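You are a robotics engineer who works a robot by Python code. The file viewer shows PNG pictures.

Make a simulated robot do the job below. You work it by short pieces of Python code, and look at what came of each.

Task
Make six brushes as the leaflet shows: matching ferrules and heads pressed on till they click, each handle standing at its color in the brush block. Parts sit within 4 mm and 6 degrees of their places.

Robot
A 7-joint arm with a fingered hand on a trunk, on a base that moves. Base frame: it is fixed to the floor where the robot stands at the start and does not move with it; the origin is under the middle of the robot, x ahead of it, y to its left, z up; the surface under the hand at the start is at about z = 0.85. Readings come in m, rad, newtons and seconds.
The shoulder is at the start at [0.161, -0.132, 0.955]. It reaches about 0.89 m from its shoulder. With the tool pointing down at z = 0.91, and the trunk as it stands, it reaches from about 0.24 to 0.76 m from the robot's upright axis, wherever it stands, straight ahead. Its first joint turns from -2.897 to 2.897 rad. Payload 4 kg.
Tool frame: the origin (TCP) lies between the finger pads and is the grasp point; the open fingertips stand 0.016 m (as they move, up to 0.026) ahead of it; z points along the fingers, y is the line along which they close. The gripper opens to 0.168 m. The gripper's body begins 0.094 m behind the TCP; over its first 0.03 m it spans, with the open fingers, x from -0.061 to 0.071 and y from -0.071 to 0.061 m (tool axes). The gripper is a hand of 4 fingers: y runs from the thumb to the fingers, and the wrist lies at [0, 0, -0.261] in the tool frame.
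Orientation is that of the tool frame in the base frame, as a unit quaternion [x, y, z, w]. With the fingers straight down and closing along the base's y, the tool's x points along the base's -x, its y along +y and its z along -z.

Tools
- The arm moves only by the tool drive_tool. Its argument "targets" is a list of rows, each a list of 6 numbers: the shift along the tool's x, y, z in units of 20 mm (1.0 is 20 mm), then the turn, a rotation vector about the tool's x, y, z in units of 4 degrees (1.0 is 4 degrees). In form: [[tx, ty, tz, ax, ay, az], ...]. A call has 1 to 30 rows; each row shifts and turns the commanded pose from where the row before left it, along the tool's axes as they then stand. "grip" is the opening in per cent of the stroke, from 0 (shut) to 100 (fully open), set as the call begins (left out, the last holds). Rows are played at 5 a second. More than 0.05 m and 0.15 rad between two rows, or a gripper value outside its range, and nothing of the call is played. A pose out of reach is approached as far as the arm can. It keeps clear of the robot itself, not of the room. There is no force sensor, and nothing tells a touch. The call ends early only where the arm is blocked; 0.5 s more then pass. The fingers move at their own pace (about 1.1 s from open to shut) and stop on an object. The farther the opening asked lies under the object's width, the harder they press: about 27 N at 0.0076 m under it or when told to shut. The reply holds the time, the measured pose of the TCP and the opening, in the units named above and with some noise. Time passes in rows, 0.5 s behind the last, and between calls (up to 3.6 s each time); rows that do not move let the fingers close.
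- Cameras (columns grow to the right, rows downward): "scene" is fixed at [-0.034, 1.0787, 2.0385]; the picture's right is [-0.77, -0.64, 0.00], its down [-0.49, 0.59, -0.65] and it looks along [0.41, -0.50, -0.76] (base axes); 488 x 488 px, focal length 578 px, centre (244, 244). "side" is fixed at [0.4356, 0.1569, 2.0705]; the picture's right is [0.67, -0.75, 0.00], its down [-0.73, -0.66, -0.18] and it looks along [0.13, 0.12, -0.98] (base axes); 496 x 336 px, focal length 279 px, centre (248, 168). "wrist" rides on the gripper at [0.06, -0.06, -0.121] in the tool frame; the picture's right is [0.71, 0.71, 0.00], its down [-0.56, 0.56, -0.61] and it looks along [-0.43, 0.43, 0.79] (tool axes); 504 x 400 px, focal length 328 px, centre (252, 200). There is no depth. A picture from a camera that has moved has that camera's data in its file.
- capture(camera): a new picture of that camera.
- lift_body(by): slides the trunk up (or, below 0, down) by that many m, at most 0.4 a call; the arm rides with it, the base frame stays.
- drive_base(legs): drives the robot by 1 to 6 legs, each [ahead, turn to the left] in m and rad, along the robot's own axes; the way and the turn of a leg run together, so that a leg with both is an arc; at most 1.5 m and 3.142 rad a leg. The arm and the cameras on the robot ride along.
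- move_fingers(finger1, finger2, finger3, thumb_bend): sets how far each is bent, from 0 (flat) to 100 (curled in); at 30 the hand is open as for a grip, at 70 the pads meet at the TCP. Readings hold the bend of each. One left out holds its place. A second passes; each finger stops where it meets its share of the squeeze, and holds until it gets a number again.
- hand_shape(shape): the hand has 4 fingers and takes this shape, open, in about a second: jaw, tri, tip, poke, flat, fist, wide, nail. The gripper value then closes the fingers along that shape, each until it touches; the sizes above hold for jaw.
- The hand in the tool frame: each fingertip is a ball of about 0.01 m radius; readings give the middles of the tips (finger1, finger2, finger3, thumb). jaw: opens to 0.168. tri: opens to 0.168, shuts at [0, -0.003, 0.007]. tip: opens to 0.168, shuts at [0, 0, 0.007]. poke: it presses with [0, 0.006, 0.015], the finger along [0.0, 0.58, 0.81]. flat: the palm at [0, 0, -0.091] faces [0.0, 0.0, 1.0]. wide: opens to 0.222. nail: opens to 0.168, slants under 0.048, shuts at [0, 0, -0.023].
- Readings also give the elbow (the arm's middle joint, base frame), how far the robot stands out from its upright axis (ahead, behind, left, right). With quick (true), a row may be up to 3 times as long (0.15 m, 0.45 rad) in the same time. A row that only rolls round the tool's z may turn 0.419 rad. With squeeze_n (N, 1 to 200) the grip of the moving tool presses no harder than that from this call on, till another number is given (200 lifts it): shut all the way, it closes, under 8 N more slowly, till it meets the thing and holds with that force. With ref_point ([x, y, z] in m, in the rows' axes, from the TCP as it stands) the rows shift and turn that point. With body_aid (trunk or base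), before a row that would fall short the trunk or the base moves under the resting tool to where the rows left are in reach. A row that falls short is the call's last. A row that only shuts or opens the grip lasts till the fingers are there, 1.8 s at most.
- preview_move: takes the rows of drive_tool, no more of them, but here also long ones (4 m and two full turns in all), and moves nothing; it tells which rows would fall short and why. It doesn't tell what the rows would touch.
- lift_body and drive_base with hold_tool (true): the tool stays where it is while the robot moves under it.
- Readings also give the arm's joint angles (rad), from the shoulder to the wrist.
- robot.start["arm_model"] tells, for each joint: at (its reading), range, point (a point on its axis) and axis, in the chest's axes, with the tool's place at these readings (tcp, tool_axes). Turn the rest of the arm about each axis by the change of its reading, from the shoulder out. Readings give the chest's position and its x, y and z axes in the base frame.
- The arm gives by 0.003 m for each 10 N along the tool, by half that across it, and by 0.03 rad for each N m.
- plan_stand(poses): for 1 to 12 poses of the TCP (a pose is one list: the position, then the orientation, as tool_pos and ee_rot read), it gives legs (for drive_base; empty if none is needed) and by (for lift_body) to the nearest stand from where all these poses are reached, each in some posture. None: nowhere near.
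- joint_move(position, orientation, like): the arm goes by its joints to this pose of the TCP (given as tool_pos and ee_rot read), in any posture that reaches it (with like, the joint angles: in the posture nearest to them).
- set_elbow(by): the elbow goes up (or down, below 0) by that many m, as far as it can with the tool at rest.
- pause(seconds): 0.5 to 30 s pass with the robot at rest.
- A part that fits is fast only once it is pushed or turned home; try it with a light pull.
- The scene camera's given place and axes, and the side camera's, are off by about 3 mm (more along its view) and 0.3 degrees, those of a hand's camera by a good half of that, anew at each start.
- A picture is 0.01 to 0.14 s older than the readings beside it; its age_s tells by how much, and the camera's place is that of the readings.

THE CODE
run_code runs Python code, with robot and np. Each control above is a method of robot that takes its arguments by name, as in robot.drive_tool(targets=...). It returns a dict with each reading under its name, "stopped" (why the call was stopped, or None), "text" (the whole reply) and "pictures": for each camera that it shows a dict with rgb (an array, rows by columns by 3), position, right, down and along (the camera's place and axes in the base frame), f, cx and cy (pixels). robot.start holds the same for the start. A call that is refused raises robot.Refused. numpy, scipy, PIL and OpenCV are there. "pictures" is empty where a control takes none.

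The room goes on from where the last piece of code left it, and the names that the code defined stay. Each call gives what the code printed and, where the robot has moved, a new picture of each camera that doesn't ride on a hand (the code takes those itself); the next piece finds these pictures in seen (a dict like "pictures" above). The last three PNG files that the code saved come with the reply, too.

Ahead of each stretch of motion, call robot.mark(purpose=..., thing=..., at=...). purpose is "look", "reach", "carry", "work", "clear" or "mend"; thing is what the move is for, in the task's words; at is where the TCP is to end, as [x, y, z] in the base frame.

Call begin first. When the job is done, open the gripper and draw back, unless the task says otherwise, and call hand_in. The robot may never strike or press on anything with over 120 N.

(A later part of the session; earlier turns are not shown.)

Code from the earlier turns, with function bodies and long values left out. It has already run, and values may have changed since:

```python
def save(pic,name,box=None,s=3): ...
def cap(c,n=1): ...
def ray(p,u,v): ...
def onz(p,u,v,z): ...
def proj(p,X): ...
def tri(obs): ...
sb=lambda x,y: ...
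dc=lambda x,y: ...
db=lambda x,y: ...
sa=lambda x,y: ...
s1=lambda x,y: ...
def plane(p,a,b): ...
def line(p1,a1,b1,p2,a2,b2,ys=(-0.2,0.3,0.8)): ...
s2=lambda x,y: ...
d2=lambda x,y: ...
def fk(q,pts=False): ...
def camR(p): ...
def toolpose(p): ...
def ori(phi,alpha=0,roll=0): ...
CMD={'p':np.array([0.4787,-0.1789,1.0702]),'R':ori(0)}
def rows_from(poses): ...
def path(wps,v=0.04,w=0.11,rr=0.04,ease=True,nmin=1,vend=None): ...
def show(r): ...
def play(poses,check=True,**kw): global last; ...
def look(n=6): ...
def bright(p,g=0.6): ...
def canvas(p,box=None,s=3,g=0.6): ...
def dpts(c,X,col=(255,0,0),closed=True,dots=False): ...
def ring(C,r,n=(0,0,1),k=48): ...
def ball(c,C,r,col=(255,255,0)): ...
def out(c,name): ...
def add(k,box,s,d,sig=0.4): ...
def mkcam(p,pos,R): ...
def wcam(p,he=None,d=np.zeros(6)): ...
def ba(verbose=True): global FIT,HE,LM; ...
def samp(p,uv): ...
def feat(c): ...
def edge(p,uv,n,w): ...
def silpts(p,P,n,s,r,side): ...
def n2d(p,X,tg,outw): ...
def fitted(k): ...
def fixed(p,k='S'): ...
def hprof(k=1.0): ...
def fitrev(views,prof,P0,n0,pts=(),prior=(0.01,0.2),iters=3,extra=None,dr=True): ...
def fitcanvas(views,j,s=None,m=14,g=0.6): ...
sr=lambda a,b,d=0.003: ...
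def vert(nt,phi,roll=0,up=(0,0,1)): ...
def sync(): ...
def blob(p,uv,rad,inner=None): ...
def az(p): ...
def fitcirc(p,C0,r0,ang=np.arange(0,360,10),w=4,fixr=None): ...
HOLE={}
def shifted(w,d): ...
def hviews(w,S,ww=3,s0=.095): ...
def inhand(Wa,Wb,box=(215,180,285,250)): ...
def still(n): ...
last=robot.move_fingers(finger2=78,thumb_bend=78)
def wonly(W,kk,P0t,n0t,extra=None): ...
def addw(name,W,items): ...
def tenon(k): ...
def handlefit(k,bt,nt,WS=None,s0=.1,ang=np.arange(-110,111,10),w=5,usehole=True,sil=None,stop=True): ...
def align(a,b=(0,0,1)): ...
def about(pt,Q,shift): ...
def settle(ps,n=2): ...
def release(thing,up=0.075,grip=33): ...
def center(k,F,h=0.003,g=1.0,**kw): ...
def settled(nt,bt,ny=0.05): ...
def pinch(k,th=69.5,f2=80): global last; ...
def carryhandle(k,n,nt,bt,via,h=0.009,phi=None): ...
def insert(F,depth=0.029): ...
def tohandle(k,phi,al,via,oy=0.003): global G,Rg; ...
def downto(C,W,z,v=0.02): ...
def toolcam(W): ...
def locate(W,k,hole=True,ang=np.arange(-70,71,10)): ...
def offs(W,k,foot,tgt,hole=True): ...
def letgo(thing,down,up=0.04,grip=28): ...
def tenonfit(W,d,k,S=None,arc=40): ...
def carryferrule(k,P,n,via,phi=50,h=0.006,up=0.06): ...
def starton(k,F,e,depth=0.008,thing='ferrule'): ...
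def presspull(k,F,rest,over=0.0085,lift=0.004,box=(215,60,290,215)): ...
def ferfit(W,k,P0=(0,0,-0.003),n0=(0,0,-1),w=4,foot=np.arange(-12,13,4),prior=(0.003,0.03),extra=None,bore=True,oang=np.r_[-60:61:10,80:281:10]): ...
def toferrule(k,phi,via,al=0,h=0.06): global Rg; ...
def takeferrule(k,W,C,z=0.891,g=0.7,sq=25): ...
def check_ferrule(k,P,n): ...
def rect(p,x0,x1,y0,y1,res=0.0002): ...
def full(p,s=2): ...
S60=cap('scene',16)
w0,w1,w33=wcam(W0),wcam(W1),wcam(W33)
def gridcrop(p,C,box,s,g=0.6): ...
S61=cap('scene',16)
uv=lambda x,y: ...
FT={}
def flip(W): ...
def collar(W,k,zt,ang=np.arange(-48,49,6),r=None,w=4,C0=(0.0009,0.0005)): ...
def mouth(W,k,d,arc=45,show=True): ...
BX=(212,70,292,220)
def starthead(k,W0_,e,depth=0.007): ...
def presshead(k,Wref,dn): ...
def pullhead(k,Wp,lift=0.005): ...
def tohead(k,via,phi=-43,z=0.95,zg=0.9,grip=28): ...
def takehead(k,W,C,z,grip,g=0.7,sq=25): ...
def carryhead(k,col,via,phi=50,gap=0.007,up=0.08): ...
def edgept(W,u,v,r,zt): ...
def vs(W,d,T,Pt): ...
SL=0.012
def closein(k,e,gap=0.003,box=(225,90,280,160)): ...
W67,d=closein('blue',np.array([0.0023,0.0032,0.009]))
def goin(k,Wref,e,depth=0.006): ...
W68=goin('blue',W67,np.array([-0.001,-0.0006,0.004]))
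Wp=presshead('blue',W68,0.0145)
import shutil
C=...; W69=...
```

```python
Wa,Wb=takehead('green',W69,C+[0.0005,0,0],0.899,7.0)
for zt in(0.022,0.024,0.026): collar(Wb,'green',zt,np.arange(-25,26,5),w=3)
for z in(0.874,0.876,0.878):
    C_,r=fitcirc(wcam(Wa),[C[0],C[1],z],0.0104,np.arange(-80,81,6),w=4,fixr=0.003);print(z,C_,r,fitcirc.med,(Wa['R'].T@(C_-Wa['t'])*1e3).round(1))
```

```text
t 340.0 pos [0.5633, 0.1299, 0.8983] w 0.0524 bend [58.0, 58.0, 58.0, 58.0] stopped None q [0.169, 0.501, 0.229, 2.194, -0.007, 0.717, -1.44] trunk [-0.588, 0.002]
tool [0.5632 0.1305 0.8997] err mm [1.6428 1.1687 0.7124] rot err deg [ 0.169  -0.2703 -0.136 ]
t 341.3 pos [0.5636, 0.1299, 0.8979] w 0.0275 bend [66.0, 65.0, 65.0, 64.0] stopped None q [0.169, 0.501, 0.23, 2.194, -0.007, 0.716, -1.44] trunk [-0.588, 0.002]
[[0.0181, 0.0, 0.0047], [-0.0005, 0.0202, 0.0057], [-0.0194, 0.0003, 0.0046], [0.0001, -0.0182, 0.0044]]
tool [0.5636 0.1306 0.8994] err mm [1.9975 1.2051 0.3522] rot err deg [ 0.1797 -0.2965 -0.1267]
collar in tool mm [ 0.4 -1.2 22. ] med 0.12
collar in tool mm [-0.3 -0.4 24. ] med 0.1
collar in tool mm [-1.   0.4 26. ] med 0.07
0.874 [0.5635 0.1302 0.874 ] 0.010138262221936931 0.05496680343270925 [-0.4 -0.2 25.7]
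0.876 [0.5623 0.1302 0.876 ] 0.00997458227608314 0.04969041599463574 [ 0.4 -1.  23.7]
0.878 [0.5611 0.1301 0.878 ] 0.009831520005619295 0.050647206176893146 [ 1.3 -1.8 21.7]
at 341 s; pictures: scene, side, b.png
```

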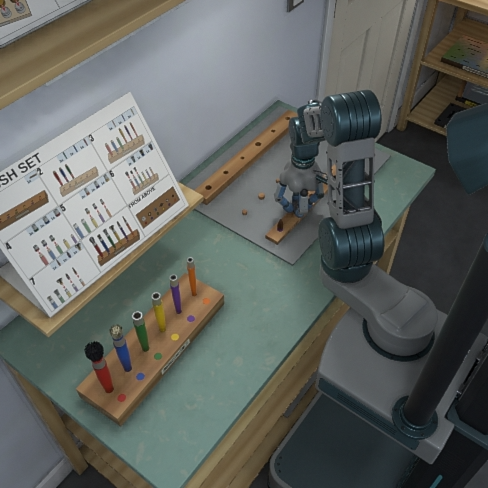

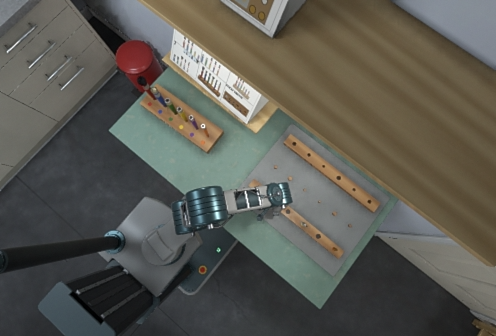

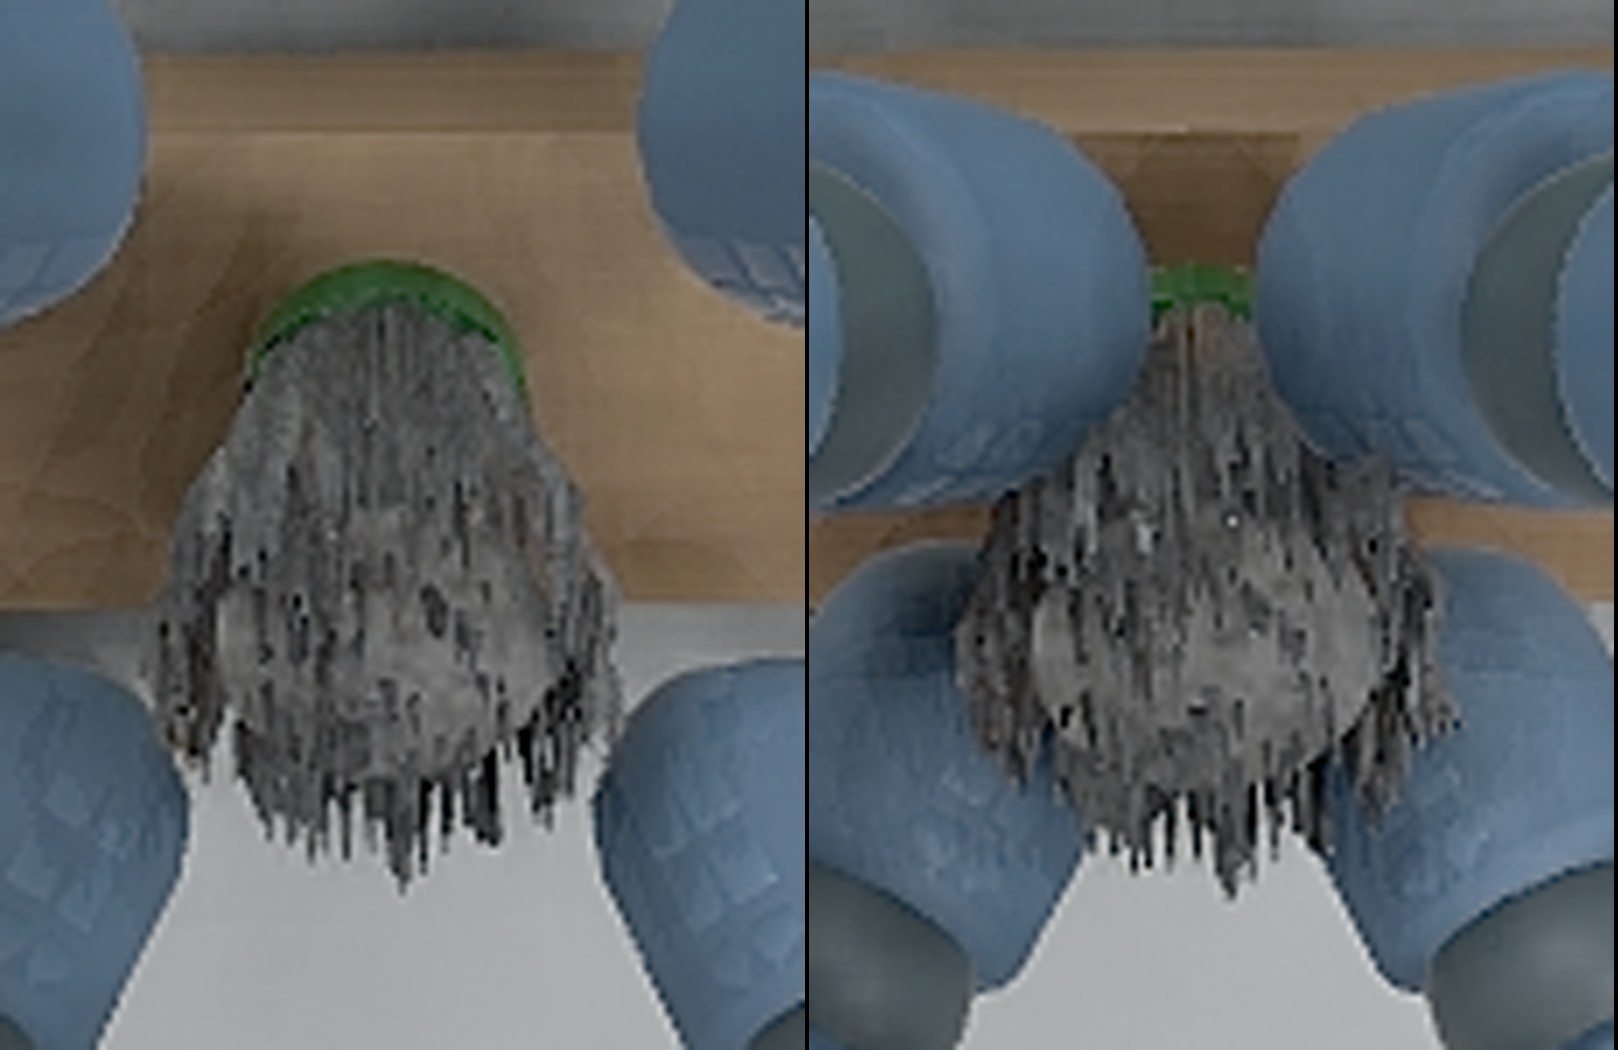

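```python
def carryhead(k,col,via,phi=50,gap=0.006,up=0.08,bias=(0.0015,0.0015,0),Rp=None):
    Rp=ori(phi,0) if Rp is None else Rp;hov=FT[k]+[0,0,SL+gap]-Rp@col-bias
    robot.mark(purpose='carry',thing=k+' head',at=(FT[k]-Rp@col).tolist())
    ps=path([(CMD['p']+[0,0,up],None)]+via+[(hov+[-0.005,-0.005,0.025],Rp),(hov,Rp)],rr=0.04)
    play(settle(ps,3));print(last['fingertips'])
    W=look();S=cap('scene',12);s=fixed(S);u=proj(s,FT[k])
    out([canvas(Wb,(215,70,290,230),7),canvas(W,(215,70,290,230),7),canvas(s,(u[0]-22,u[1]-40,u[0]+22,u[1]+25),14)],'a.png');return W,S
W70,S70=carryhead('green',np.array([0.0002,-0.0007,0.0235]),[(np.array([0.53,0.3,1.07]),ori(0,0)),(np.array([0.53,0.57,1.09]),ori(42,0))])
d=locate(W70,'green');T,nn,c=mouth(W70,'green',d,arc=24);out([c,canvas(W70,(230,100,275,150),18)],'b.png')
print('axis vs mouth',(vs(W70,d,T,np.array([0.0002,-0.0007,0.0355]))*1e3).round(1))
```

```text
t 347.0 pos [0.5674, 0.7019, 1.0688] w 0.0275 bend [66.0, 65.0, 65.0, 64.0] stopped None q [-0.639, -0.063, 0.272, 1.489, 0.024, 1.377, -1.721] trunk [-0.588, 0.002]
[[0.0181, 0.0, 0.0047], [-0.0005, 0.0202, 0.0057], [-0.0194, 0.0003, 0.0046], [0.0001, -0.0182, 0.0044]]
tool [0.5678 0.7003 1.0675] err mm [ 1.7095 -0.9425  1.0485] rot err deg [-0.0065 -0.3461 -0.1884]
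dot [-0.1  1.2  0. ] r 8.88 med 0.05 hole [-0.1 -0.   0. ] r 8.35 med 0.05
fit P [0.5685 0.7016 1.025 ] n [ 0.0007 -0.0029  1.    ] lean deg 0.2 sd mm [0.16 0.27 0.4 ] sd deg [0.11 0.24] dr [0.16 0.02] med px [0.17 0.03]
mouth - FT mm [ 0.5 -0.5 -0. ]
axis vs mouth [-0.3 -0.7  7.1]
at 347 s; pictures: scene, side, a.png, b.png
```

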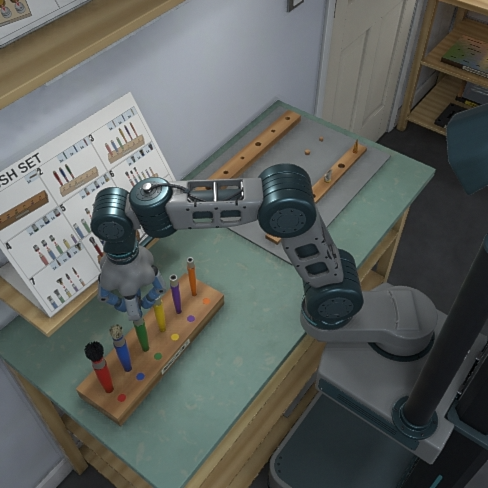

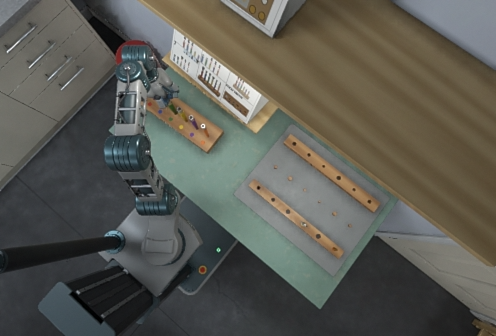

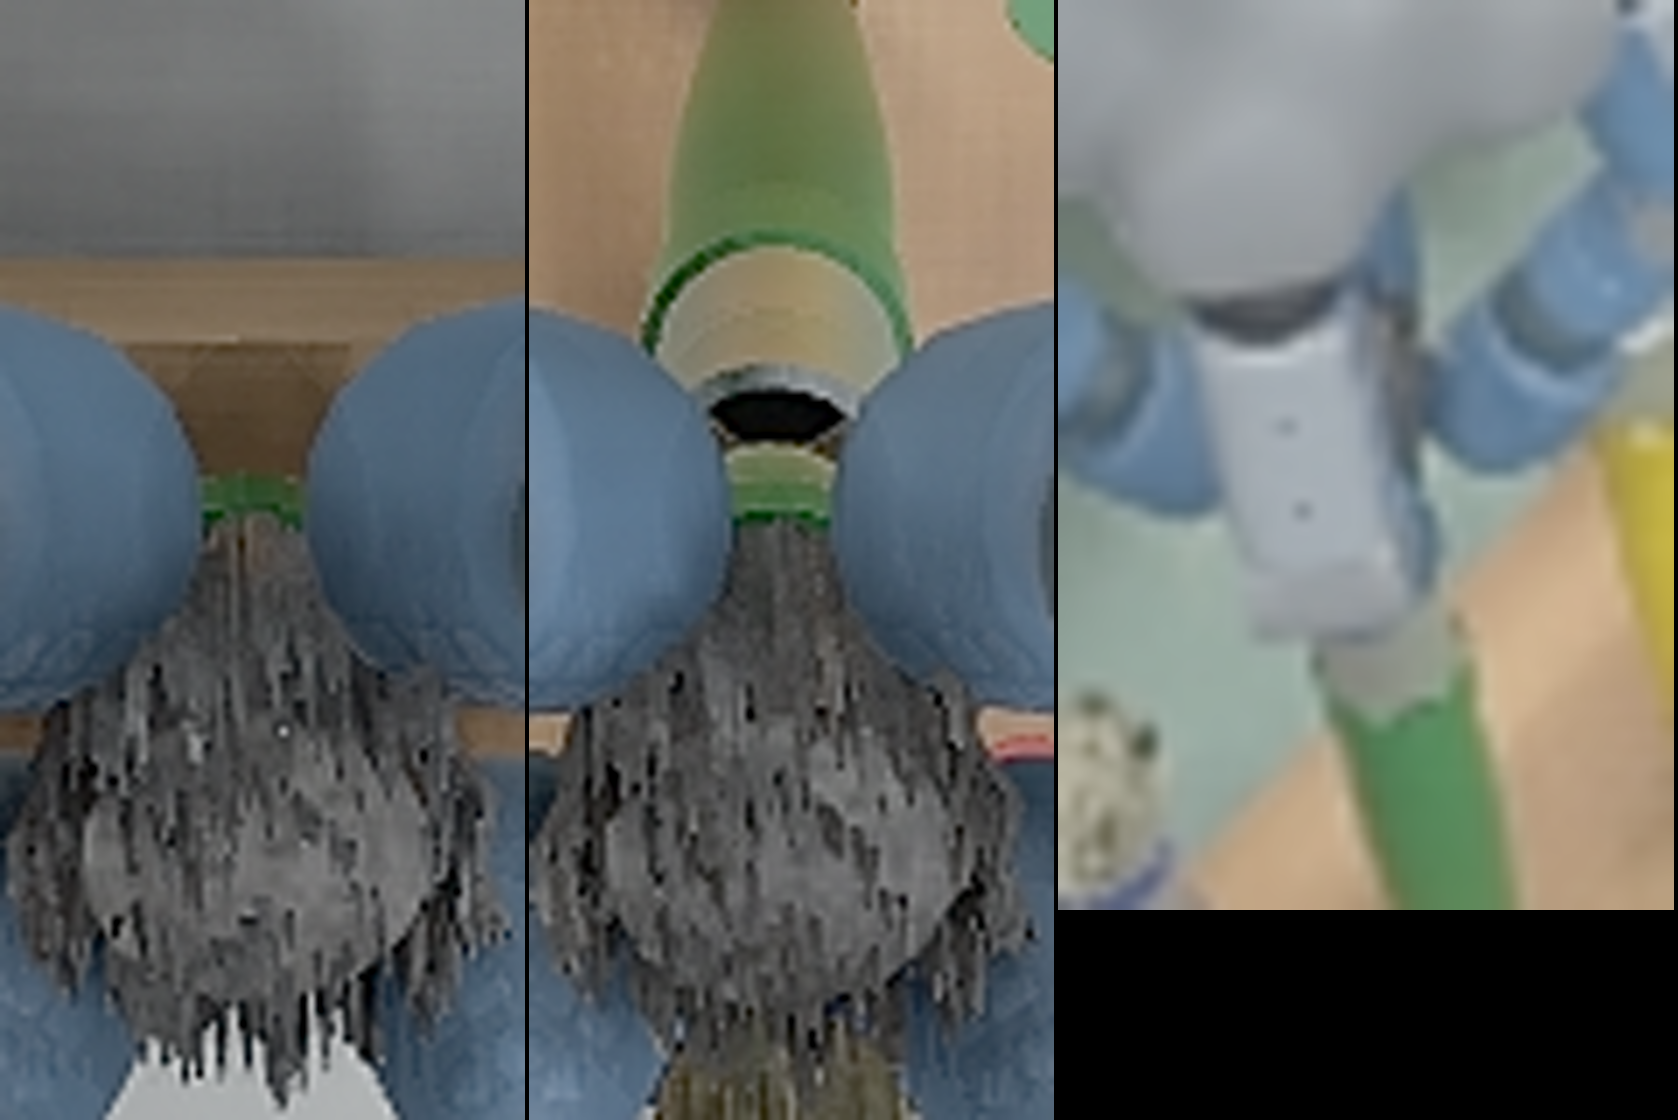

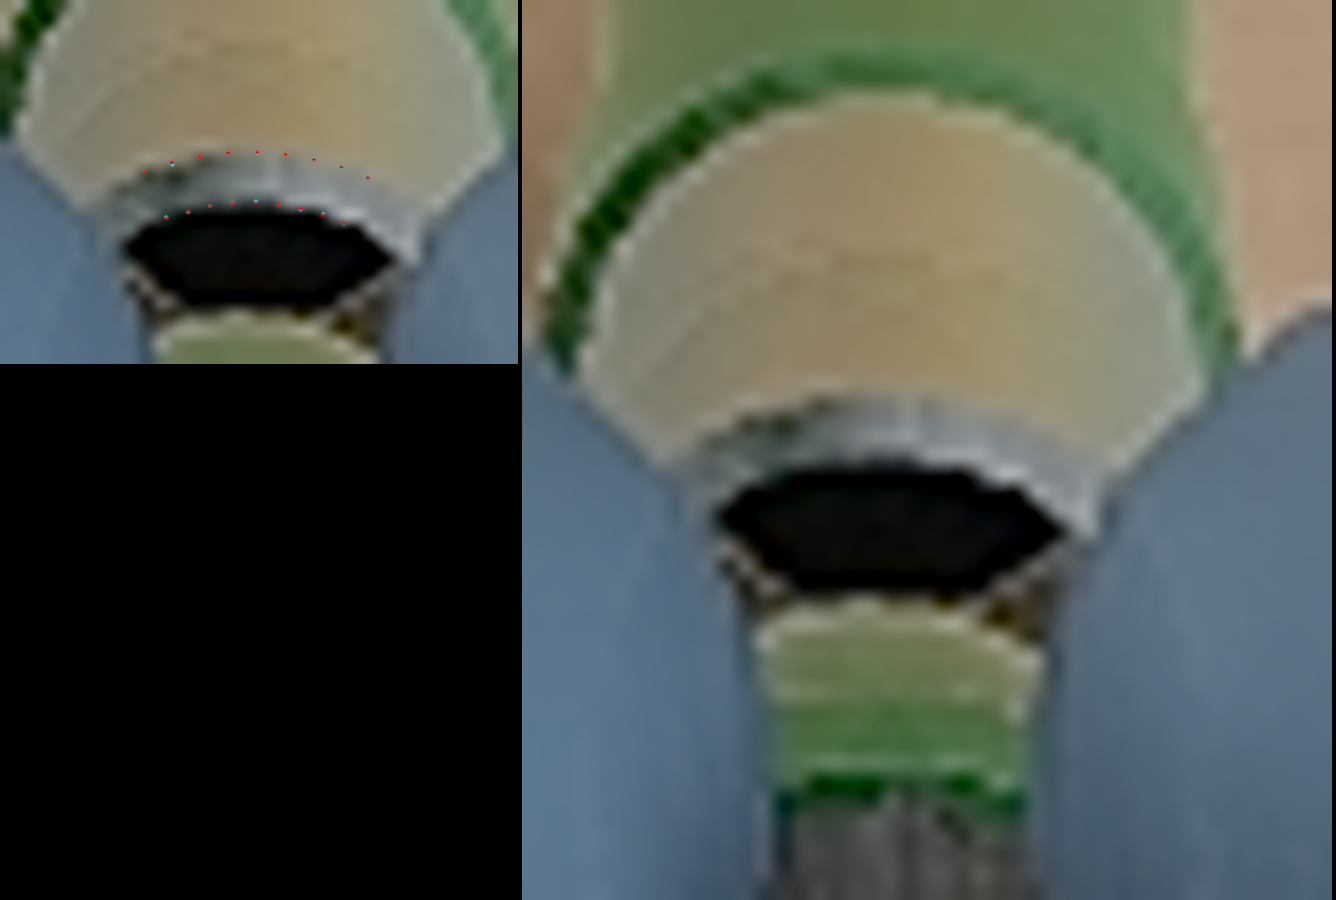

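```python
W71=starthead('green',W70,np.array([0.0002,0.0001,0.0068]),depth=0.0065)
```

```text
t 348.7 pos [0.5665, 0.7023, 1.0565] w 0.0274 bend [66.0, 65.0, 66.0, 64.0] stopped None q [-0.661, -0.03, 0.278, 1.525, 0.019, 1.333, -1.726] trunk [-0.588, 0.002]
[[0.0181, 0.0, 0.0047], [-0.0005, 0.0202, 0.0057], [-0.0194, 0.0003, 0.0046], [-0.0002, -0.0191, 0.004]]
tool [0.5671 0.7016 1.0556] err mm [1.2593 0.4612 2.3838] rot err deg [ 0.0878 -0.3887 -0.2287]
dot [ 0.7 -0.1  0. ] r 8.87 med 0.04
tool vs FT [-0.1 -0.7 30.6]
at 349 s; pictures: scene, side, a.png
```

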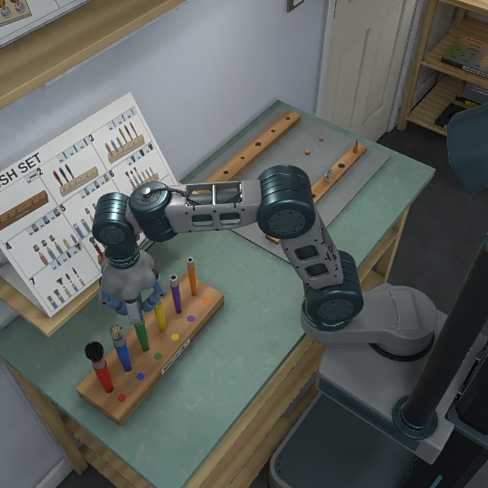

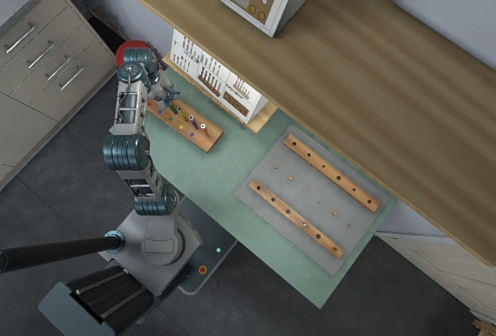

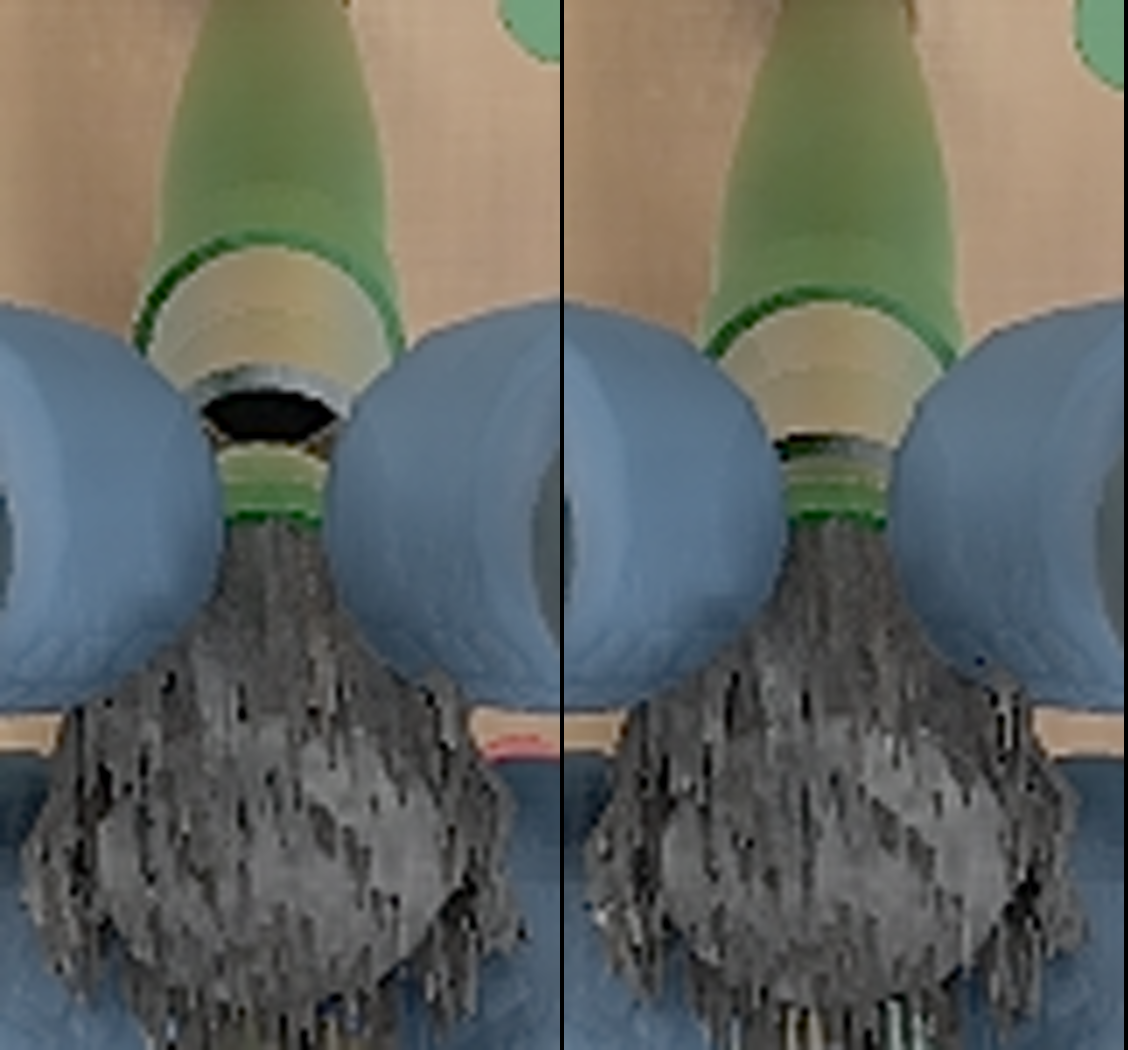

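```python
Wp=presshead('green',W71,0.015)
Wl=pullhead('green',Wp,0.005)
```

```text
t 350.1 pos [0.5678, 0.7007, 1.0458] w 0.0282 bend [67.0, 66.0, 66.0, 64.0] stopped None q [-0.658, -0.031, 0.279, 1.555, 0.014, 1.297, -1.723] trunk [-0.588, 0.002]
[[0.0182, -0.0008, 0.0045], [-0.0005, 0.0202, 0.0057], [-0.0194, 0.0003, 0.0046], [-0.0007, -0.0181, 0.0042]]
tool [0.5685 0.7006 1.0478] err mm [ 2.6536 -0.4646  9.6383] rot err deg [ 0.2688 -0.5231 -0.1689]
dot [-0.4 -0.3  0. ] r 8.95 med 0.04
tool vs FT [ 0.1 -1.7 22.8]
t 351.1 pos [0.567, 0.6998, 1.05] w 0.0283 bend [67.0, 65.0, 65.0, 64.0] stopped None q [-0.658, -0.033, 0.278, 1.539, 0.014, 1.319, -1.721] trunk [-0.588, 0.002]
[[0.0182, -0.0008, 0.0045], [-0.0005, 0.0202, 0.0057], [-0.0194, 0.0003, 0.0046], [-0.0007, -0.0181, 0.0042]]
tool [0.5679 0.7015 1.0522] err mm [2.0292 0.3606 1.355 ] rot err deg [-0.003  -0.3337 -0.1518]
dot [-0.4 -0.6  0. ] r 8.92 med 0.03
tool vs FT [-0.5 -1.2 27.2]
at 351 s; pictures: scene, side, a.png
```

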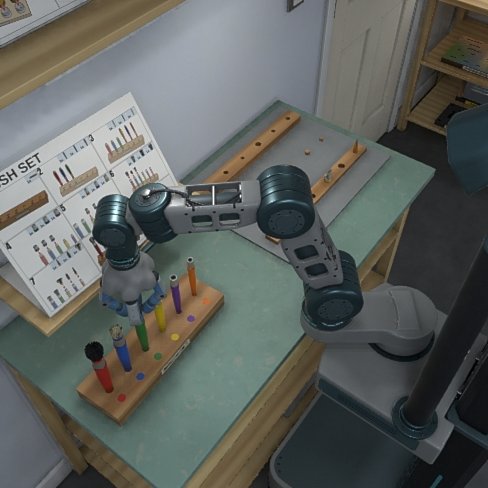

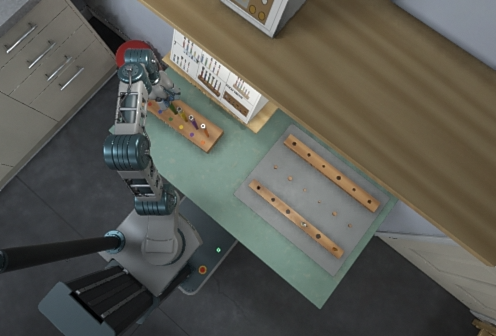

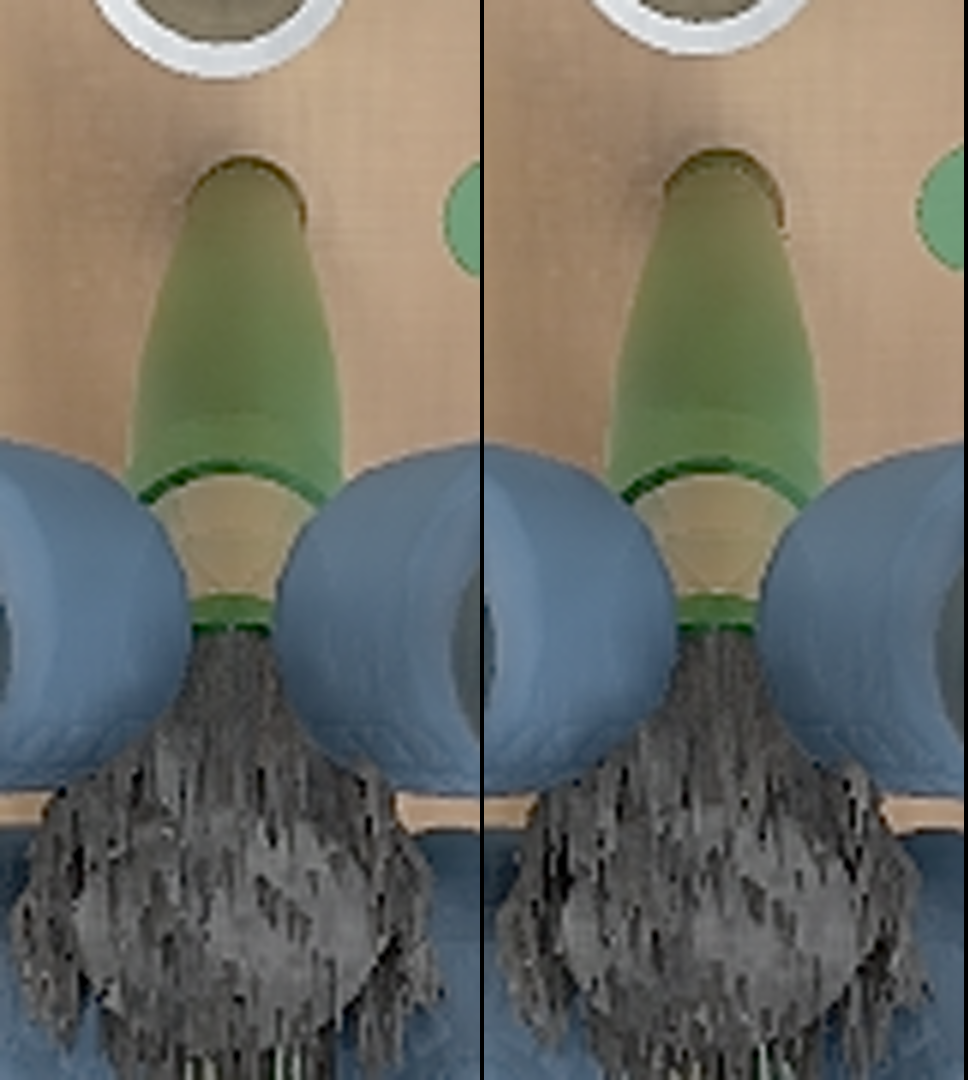

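```python
letgo('green head',0.0042,up=0.046,grip=30)
W72,C=tohead('yellow',[(np.array([0.53,0.60,1.095]),ori(40,0)),(np.array([0.53,0.30,1.06]),ori(0,0))],phi=-42.4,z=0.95,grip=None)
S72=cap('scene',16);D72=cap('side',16)
```

```text
t 351.8 pos [0.5676, 0.7009, 1.0466] w 0.0283 bend [67.0, 65.0, 65.0, 64.0] stopped None q [-0.658, -0.033, 0.281, 1.548, 0.014, 1.309, -1.721] trunk [-0.588, 0.002]
t 354.3 pos [0.567, 0.7014, 1.093] w 0.0514 bend [58.0, 58.0, 58.0, 58.0] stopped None q [-0.654, -0.045, 0.269, 1.403, 0.044, 1.464, -1.742] trunk [-0.588, 0.002]
t 359.2 pos [0.5712, -0.0299, 0.9497] w 0.0514 bend [58.0, 58.0, 58.0, 58.0] stopped None q [0.442, 0.431, 0.424, 1.696, -0.003, 1.023, -1.66] trunk [-0.588, 0.002]
tool [ 0.5707 -0.0305  0.9503] err mm [0.6579 0.4546 0.2991] rot err deg [ 0.1199 -0.128   0.0222]
collar [ 0.5721 -0.0304  0.878 ] 9.74 0.33
[176, 74, 326, 204]
at 359 s; pictures: scene, side, a.png
```

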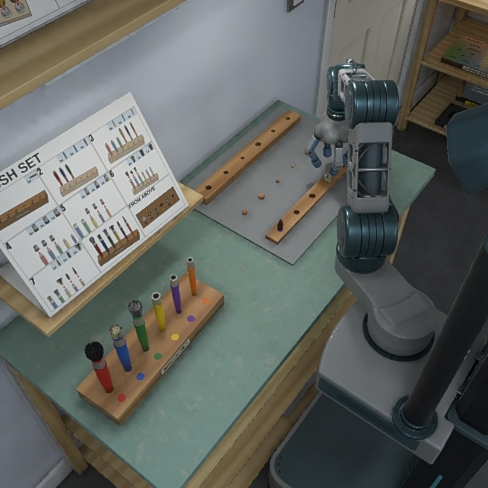

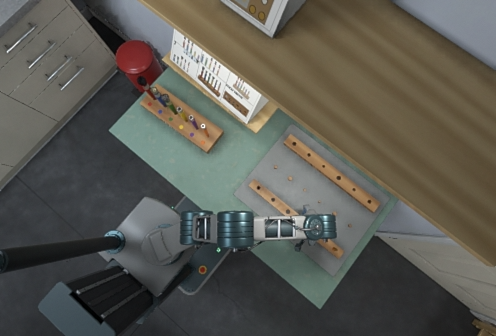

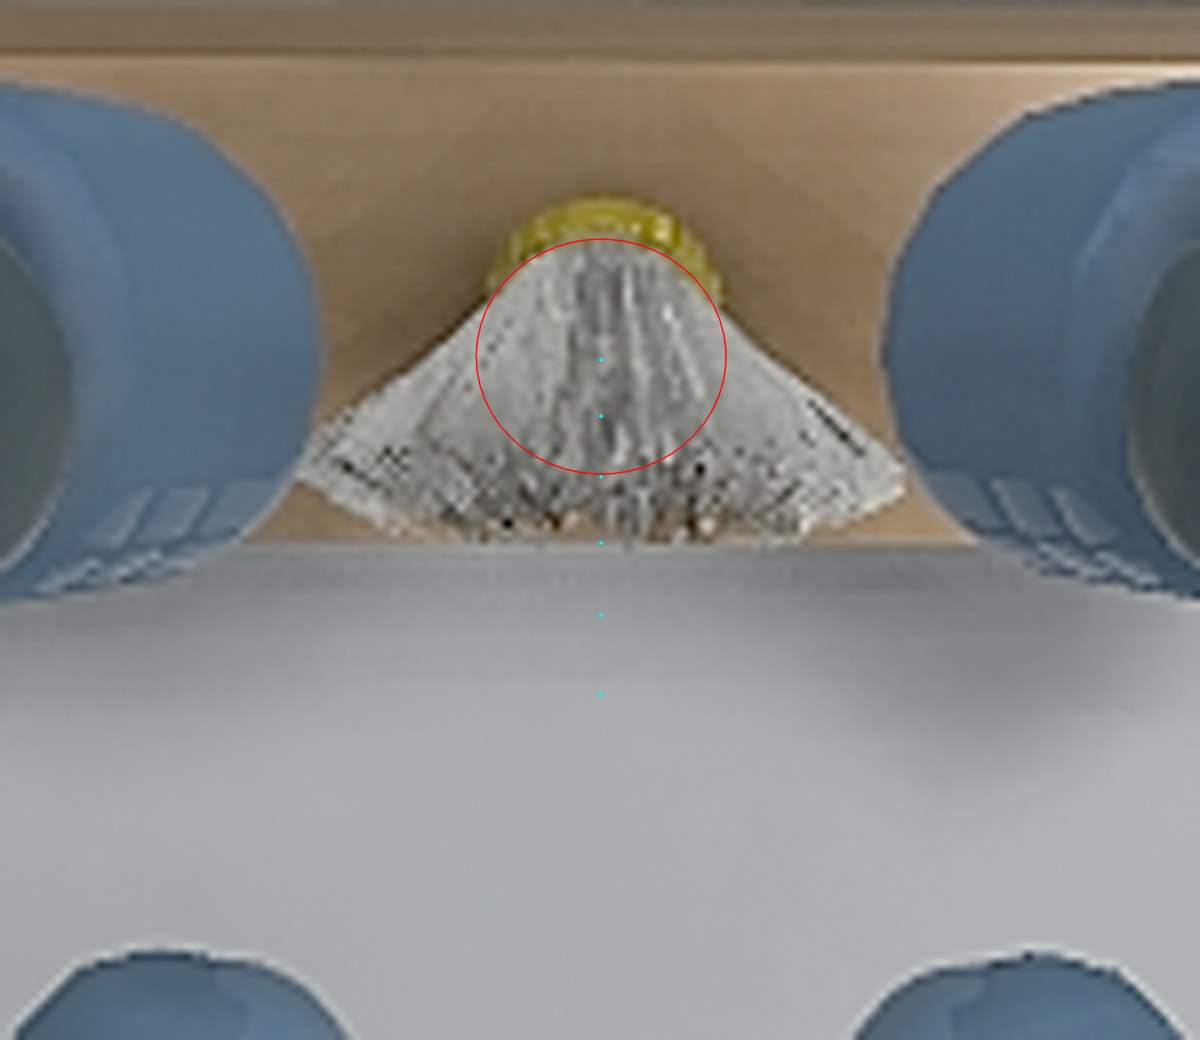

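```python
w=wcam(W72);X=onz(w,176+603/8,74+194/8,0.8765);e=w['position']-X;e[2]=0;e/=np.linalg.norm(e);C=X-e*0.0092;print(C)
a=onz(w,176+296/8,74+474/8,0.897);b=onz(w,176+907/8,74+484/8,0.897);print(a,b,np.degrees(np.arctan2(*(b-a)[1::-1])))
Wa,Wb=takehead('yellow',W72,C,0.8955,3.5)
```

```text
[ 0.5686 -0.0304  0.8765]
[ 0.5733 -0.0524  0.897 ] [ 0.5721 -0.0082  0.897 ] 91.5796626154266
t 360.6 pos [0.5696, -0.0306, 0.8943] w 0.0514 bend [58.0, 58.0, 58.0, 58.0] stopped None q [0.44, 0.436, 0.52, 1.758, -0.003, 0.864, -1.663] trunk [-0.588, 0.002]
tool [ 0.5703 -0.0301  0.8945] err mm [ 1.781   0.7616 -0.954 ] rot err deg [ 0.1104 -0.0257  0.0486]
t 362.2 pos [0.5698, -0.0304, 0.8946] w 0.0173 bend [67.0, 66.0, 67.0, 66.0] stopped None q [0.44, 0.436, 0.52, 1.758, -0.003, 0.862, -1.663] trunk [-0.588, 0.002]
[[0.0154, 0.0, 0.0053], [-0.0001, 0.0184, 0.0059], [-0.017, -0.0003, 0.0059], [0.0007, -0.0147, 0.0042]]
tool [ 0.5706 -0.03    0.8948] err mm [ 2.0033  0.8854 -0.6703] rot err deg [ 0.0669 -0.084   0.0591]
at 362 s; pictures: scene, side, b.png
```

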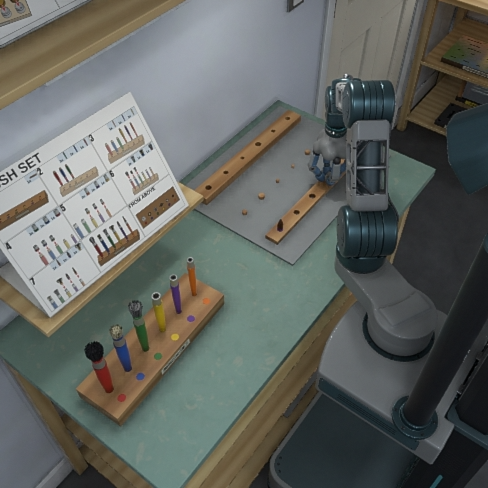

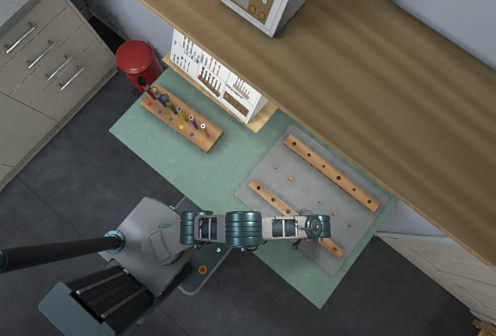

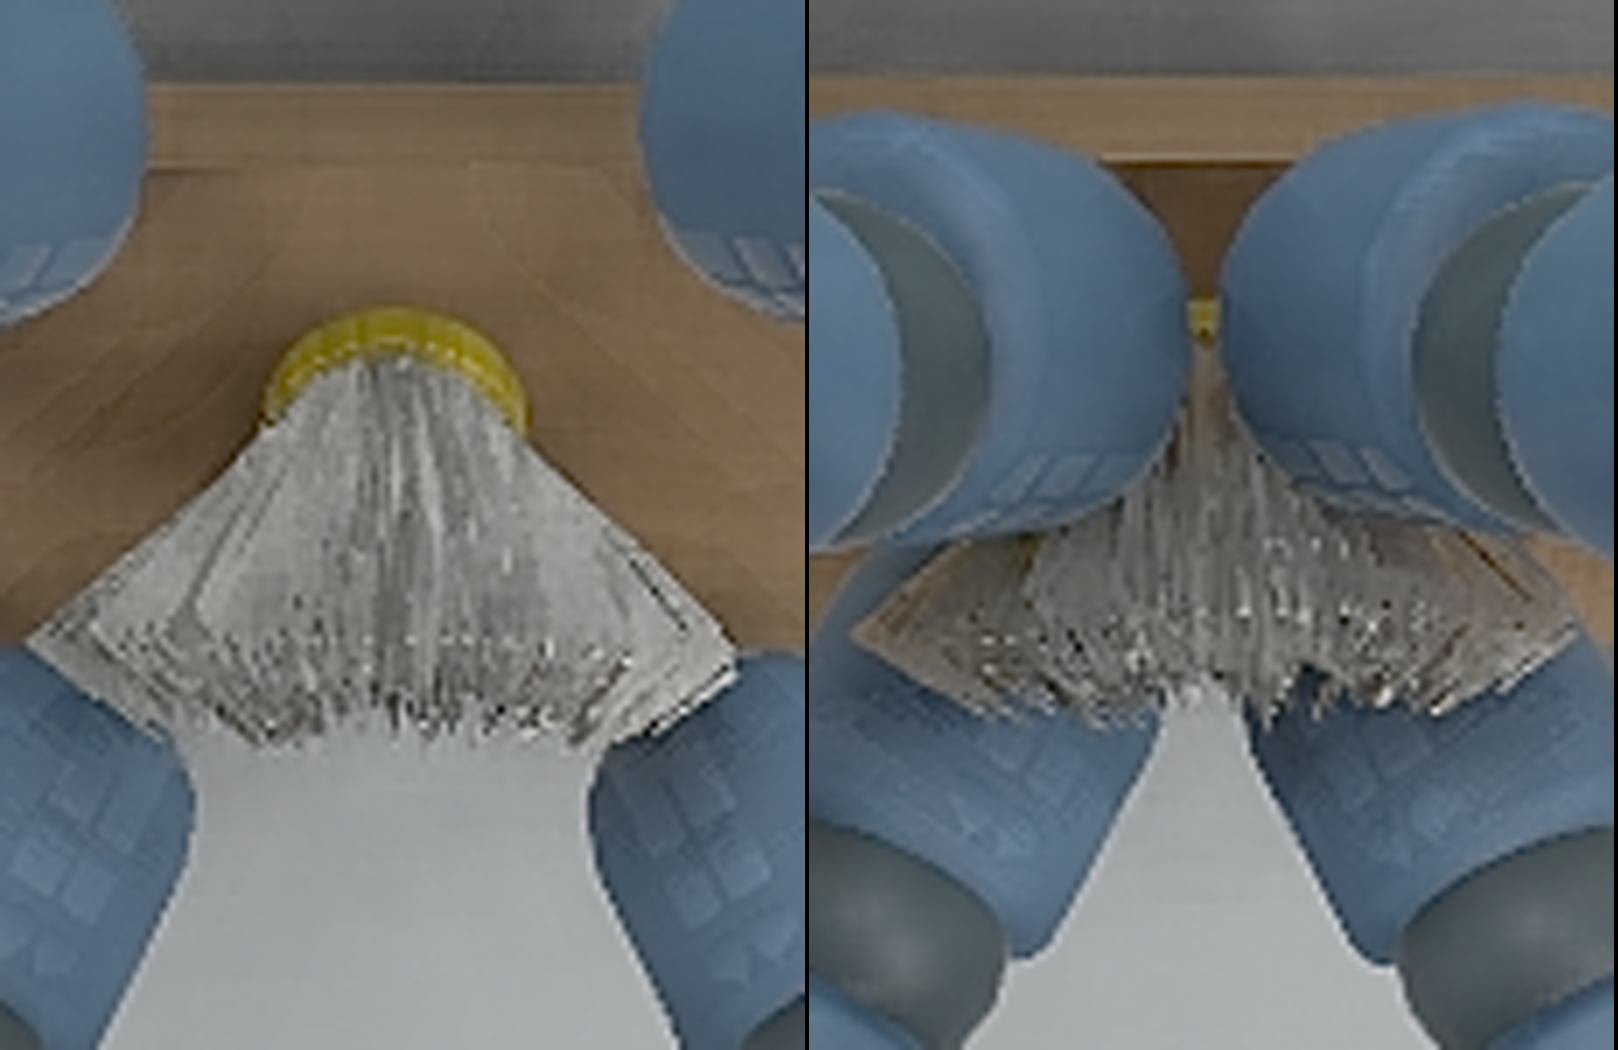

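```python
wa=wcam(Wa);w72=wcam(W72)
L=tri([(wa,195+28/7,100+642/7),(w72,176+296/8,74+474/8),(w33,110+635/6,150+268/6),(w0,150+966/8,105+828/8)]);print(L)
Rr=tri([(wa,195+738/7,100+668/7),(w72,176+907/8,74+484/8),(w33,110+1003/6,150+275/6),(w0,150+1168/8,105+972/8)]);print(Rr)
print('yaw',np.degrees(np.arctan2(*(Rr[0]-L[0])[1::-1])),'width',np.linalg.norm(Rr[0]-L[0]))
out([canvas(Wa,(195,170,230,215),20,0.8),canvas(Wa,(275,170,310,215),20,0.8)],'a.png')
out([canvas(Wb,(195,170,230,215),20,0.6),canvas(Wb,(275,170,310,215),20,0.6)],'b.png')
s=fixed(S60);out([canvas(S61,(75,85,190,235),6,1.0)],'c.png')
```

```text
(array([ 0.5722, -0.0527,  0.8993]), [[0.1, 0.1], [-1.0, 0.0], [0.7, -0.3], [-0.0, 0.1]])
(array([ 0.5719, -0.0086,  0.8984]), [[-1.2, -1.8], [-0.5, 0.7], [0.2, -1.8], [-0.3, 1.4]])
yaw 90.41711602676838 width 0.044145442495248925
at 362 s; pictures: a.png, b.png, c.png
```

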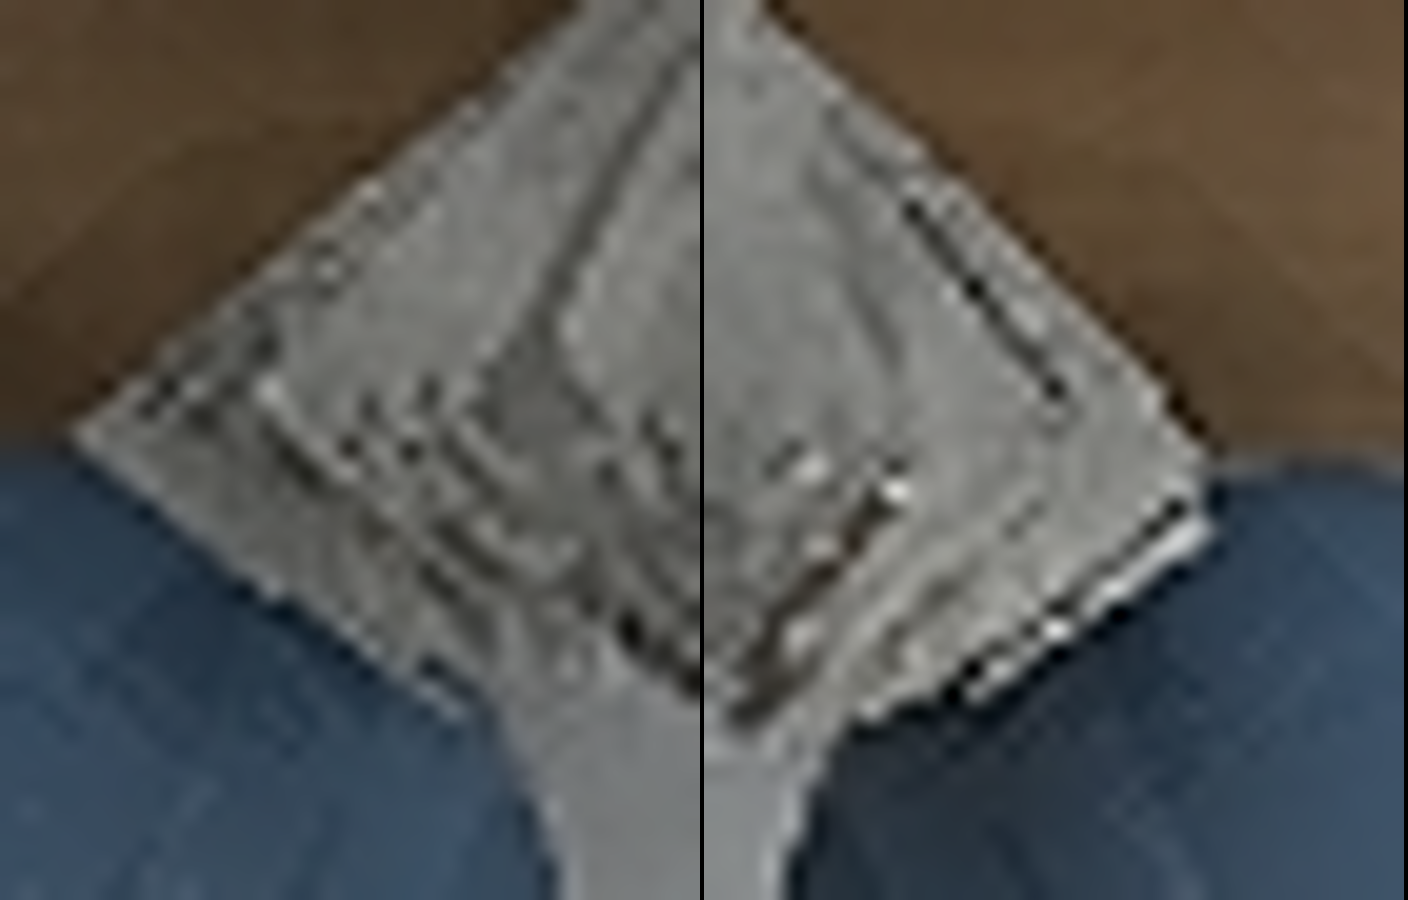

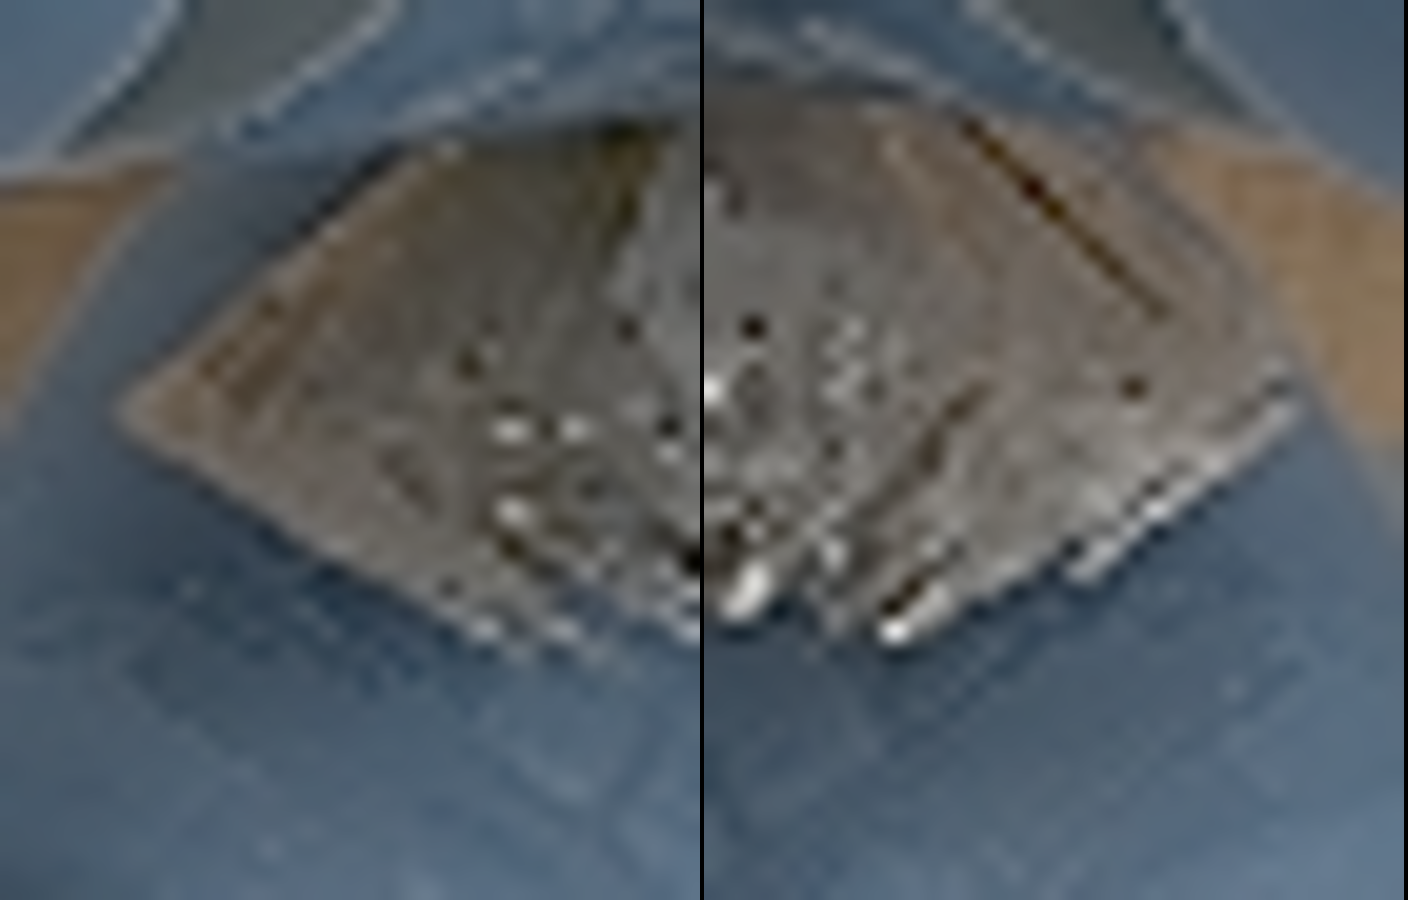

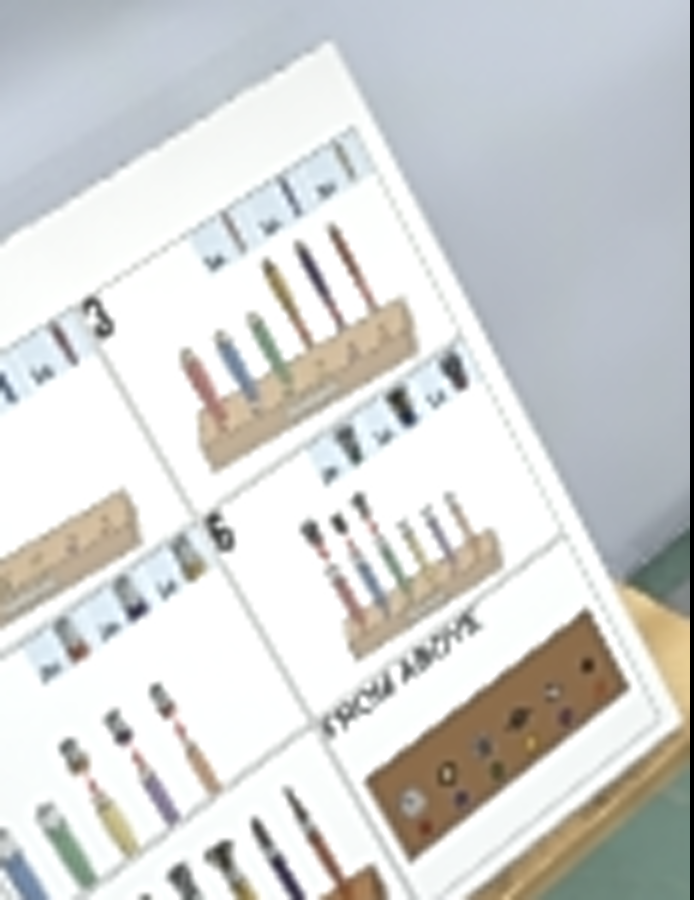

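```python
print(np.degrees(np.arctan2(*(HOLE['red']-HOLE['orange'])[1::-1])))
W73,S73=carryhead('yellow',np.array([0.0005,-0.0005,0.018]),[(np.array([0.54,0.28,1.07]),ori(-41,0)),(np.array([0.54,0.56,1.09]),ori(-39.7,0))],phi=-39.7,gap=0.008)
out(canvas(W73,(170,0,335,230),6),'b.png');out(canvas(W73,(230,100,275,160),18),'c.png')
```

```text
95.32966992472909
t 367.9 pos [0.5748, 0.6421, 1.0622] w 0.0173 bend [67.0, 67.0, 67.0, 66.0] stopped None q [-0.74, 0.229, 0.166, 1.649, -0.002, 1.326, -0.321] trunk [-0.588, 0.002]
[[0.0163, -0.0002, 0.0056], [-0.0004, 0.017, 0.0066], [-0.017, -0.0003, 0.0059], [0.0007, -0.0147, 0.0042]]
tool [0.575  0.6405 1.0625] err mm [ 2.2314 -0.1768 -0.4669] rot err deg [ 0.0299  0.0479 -0.0311]
at 368 s; pictures: scene, side, a.png, b.png, c.png
```

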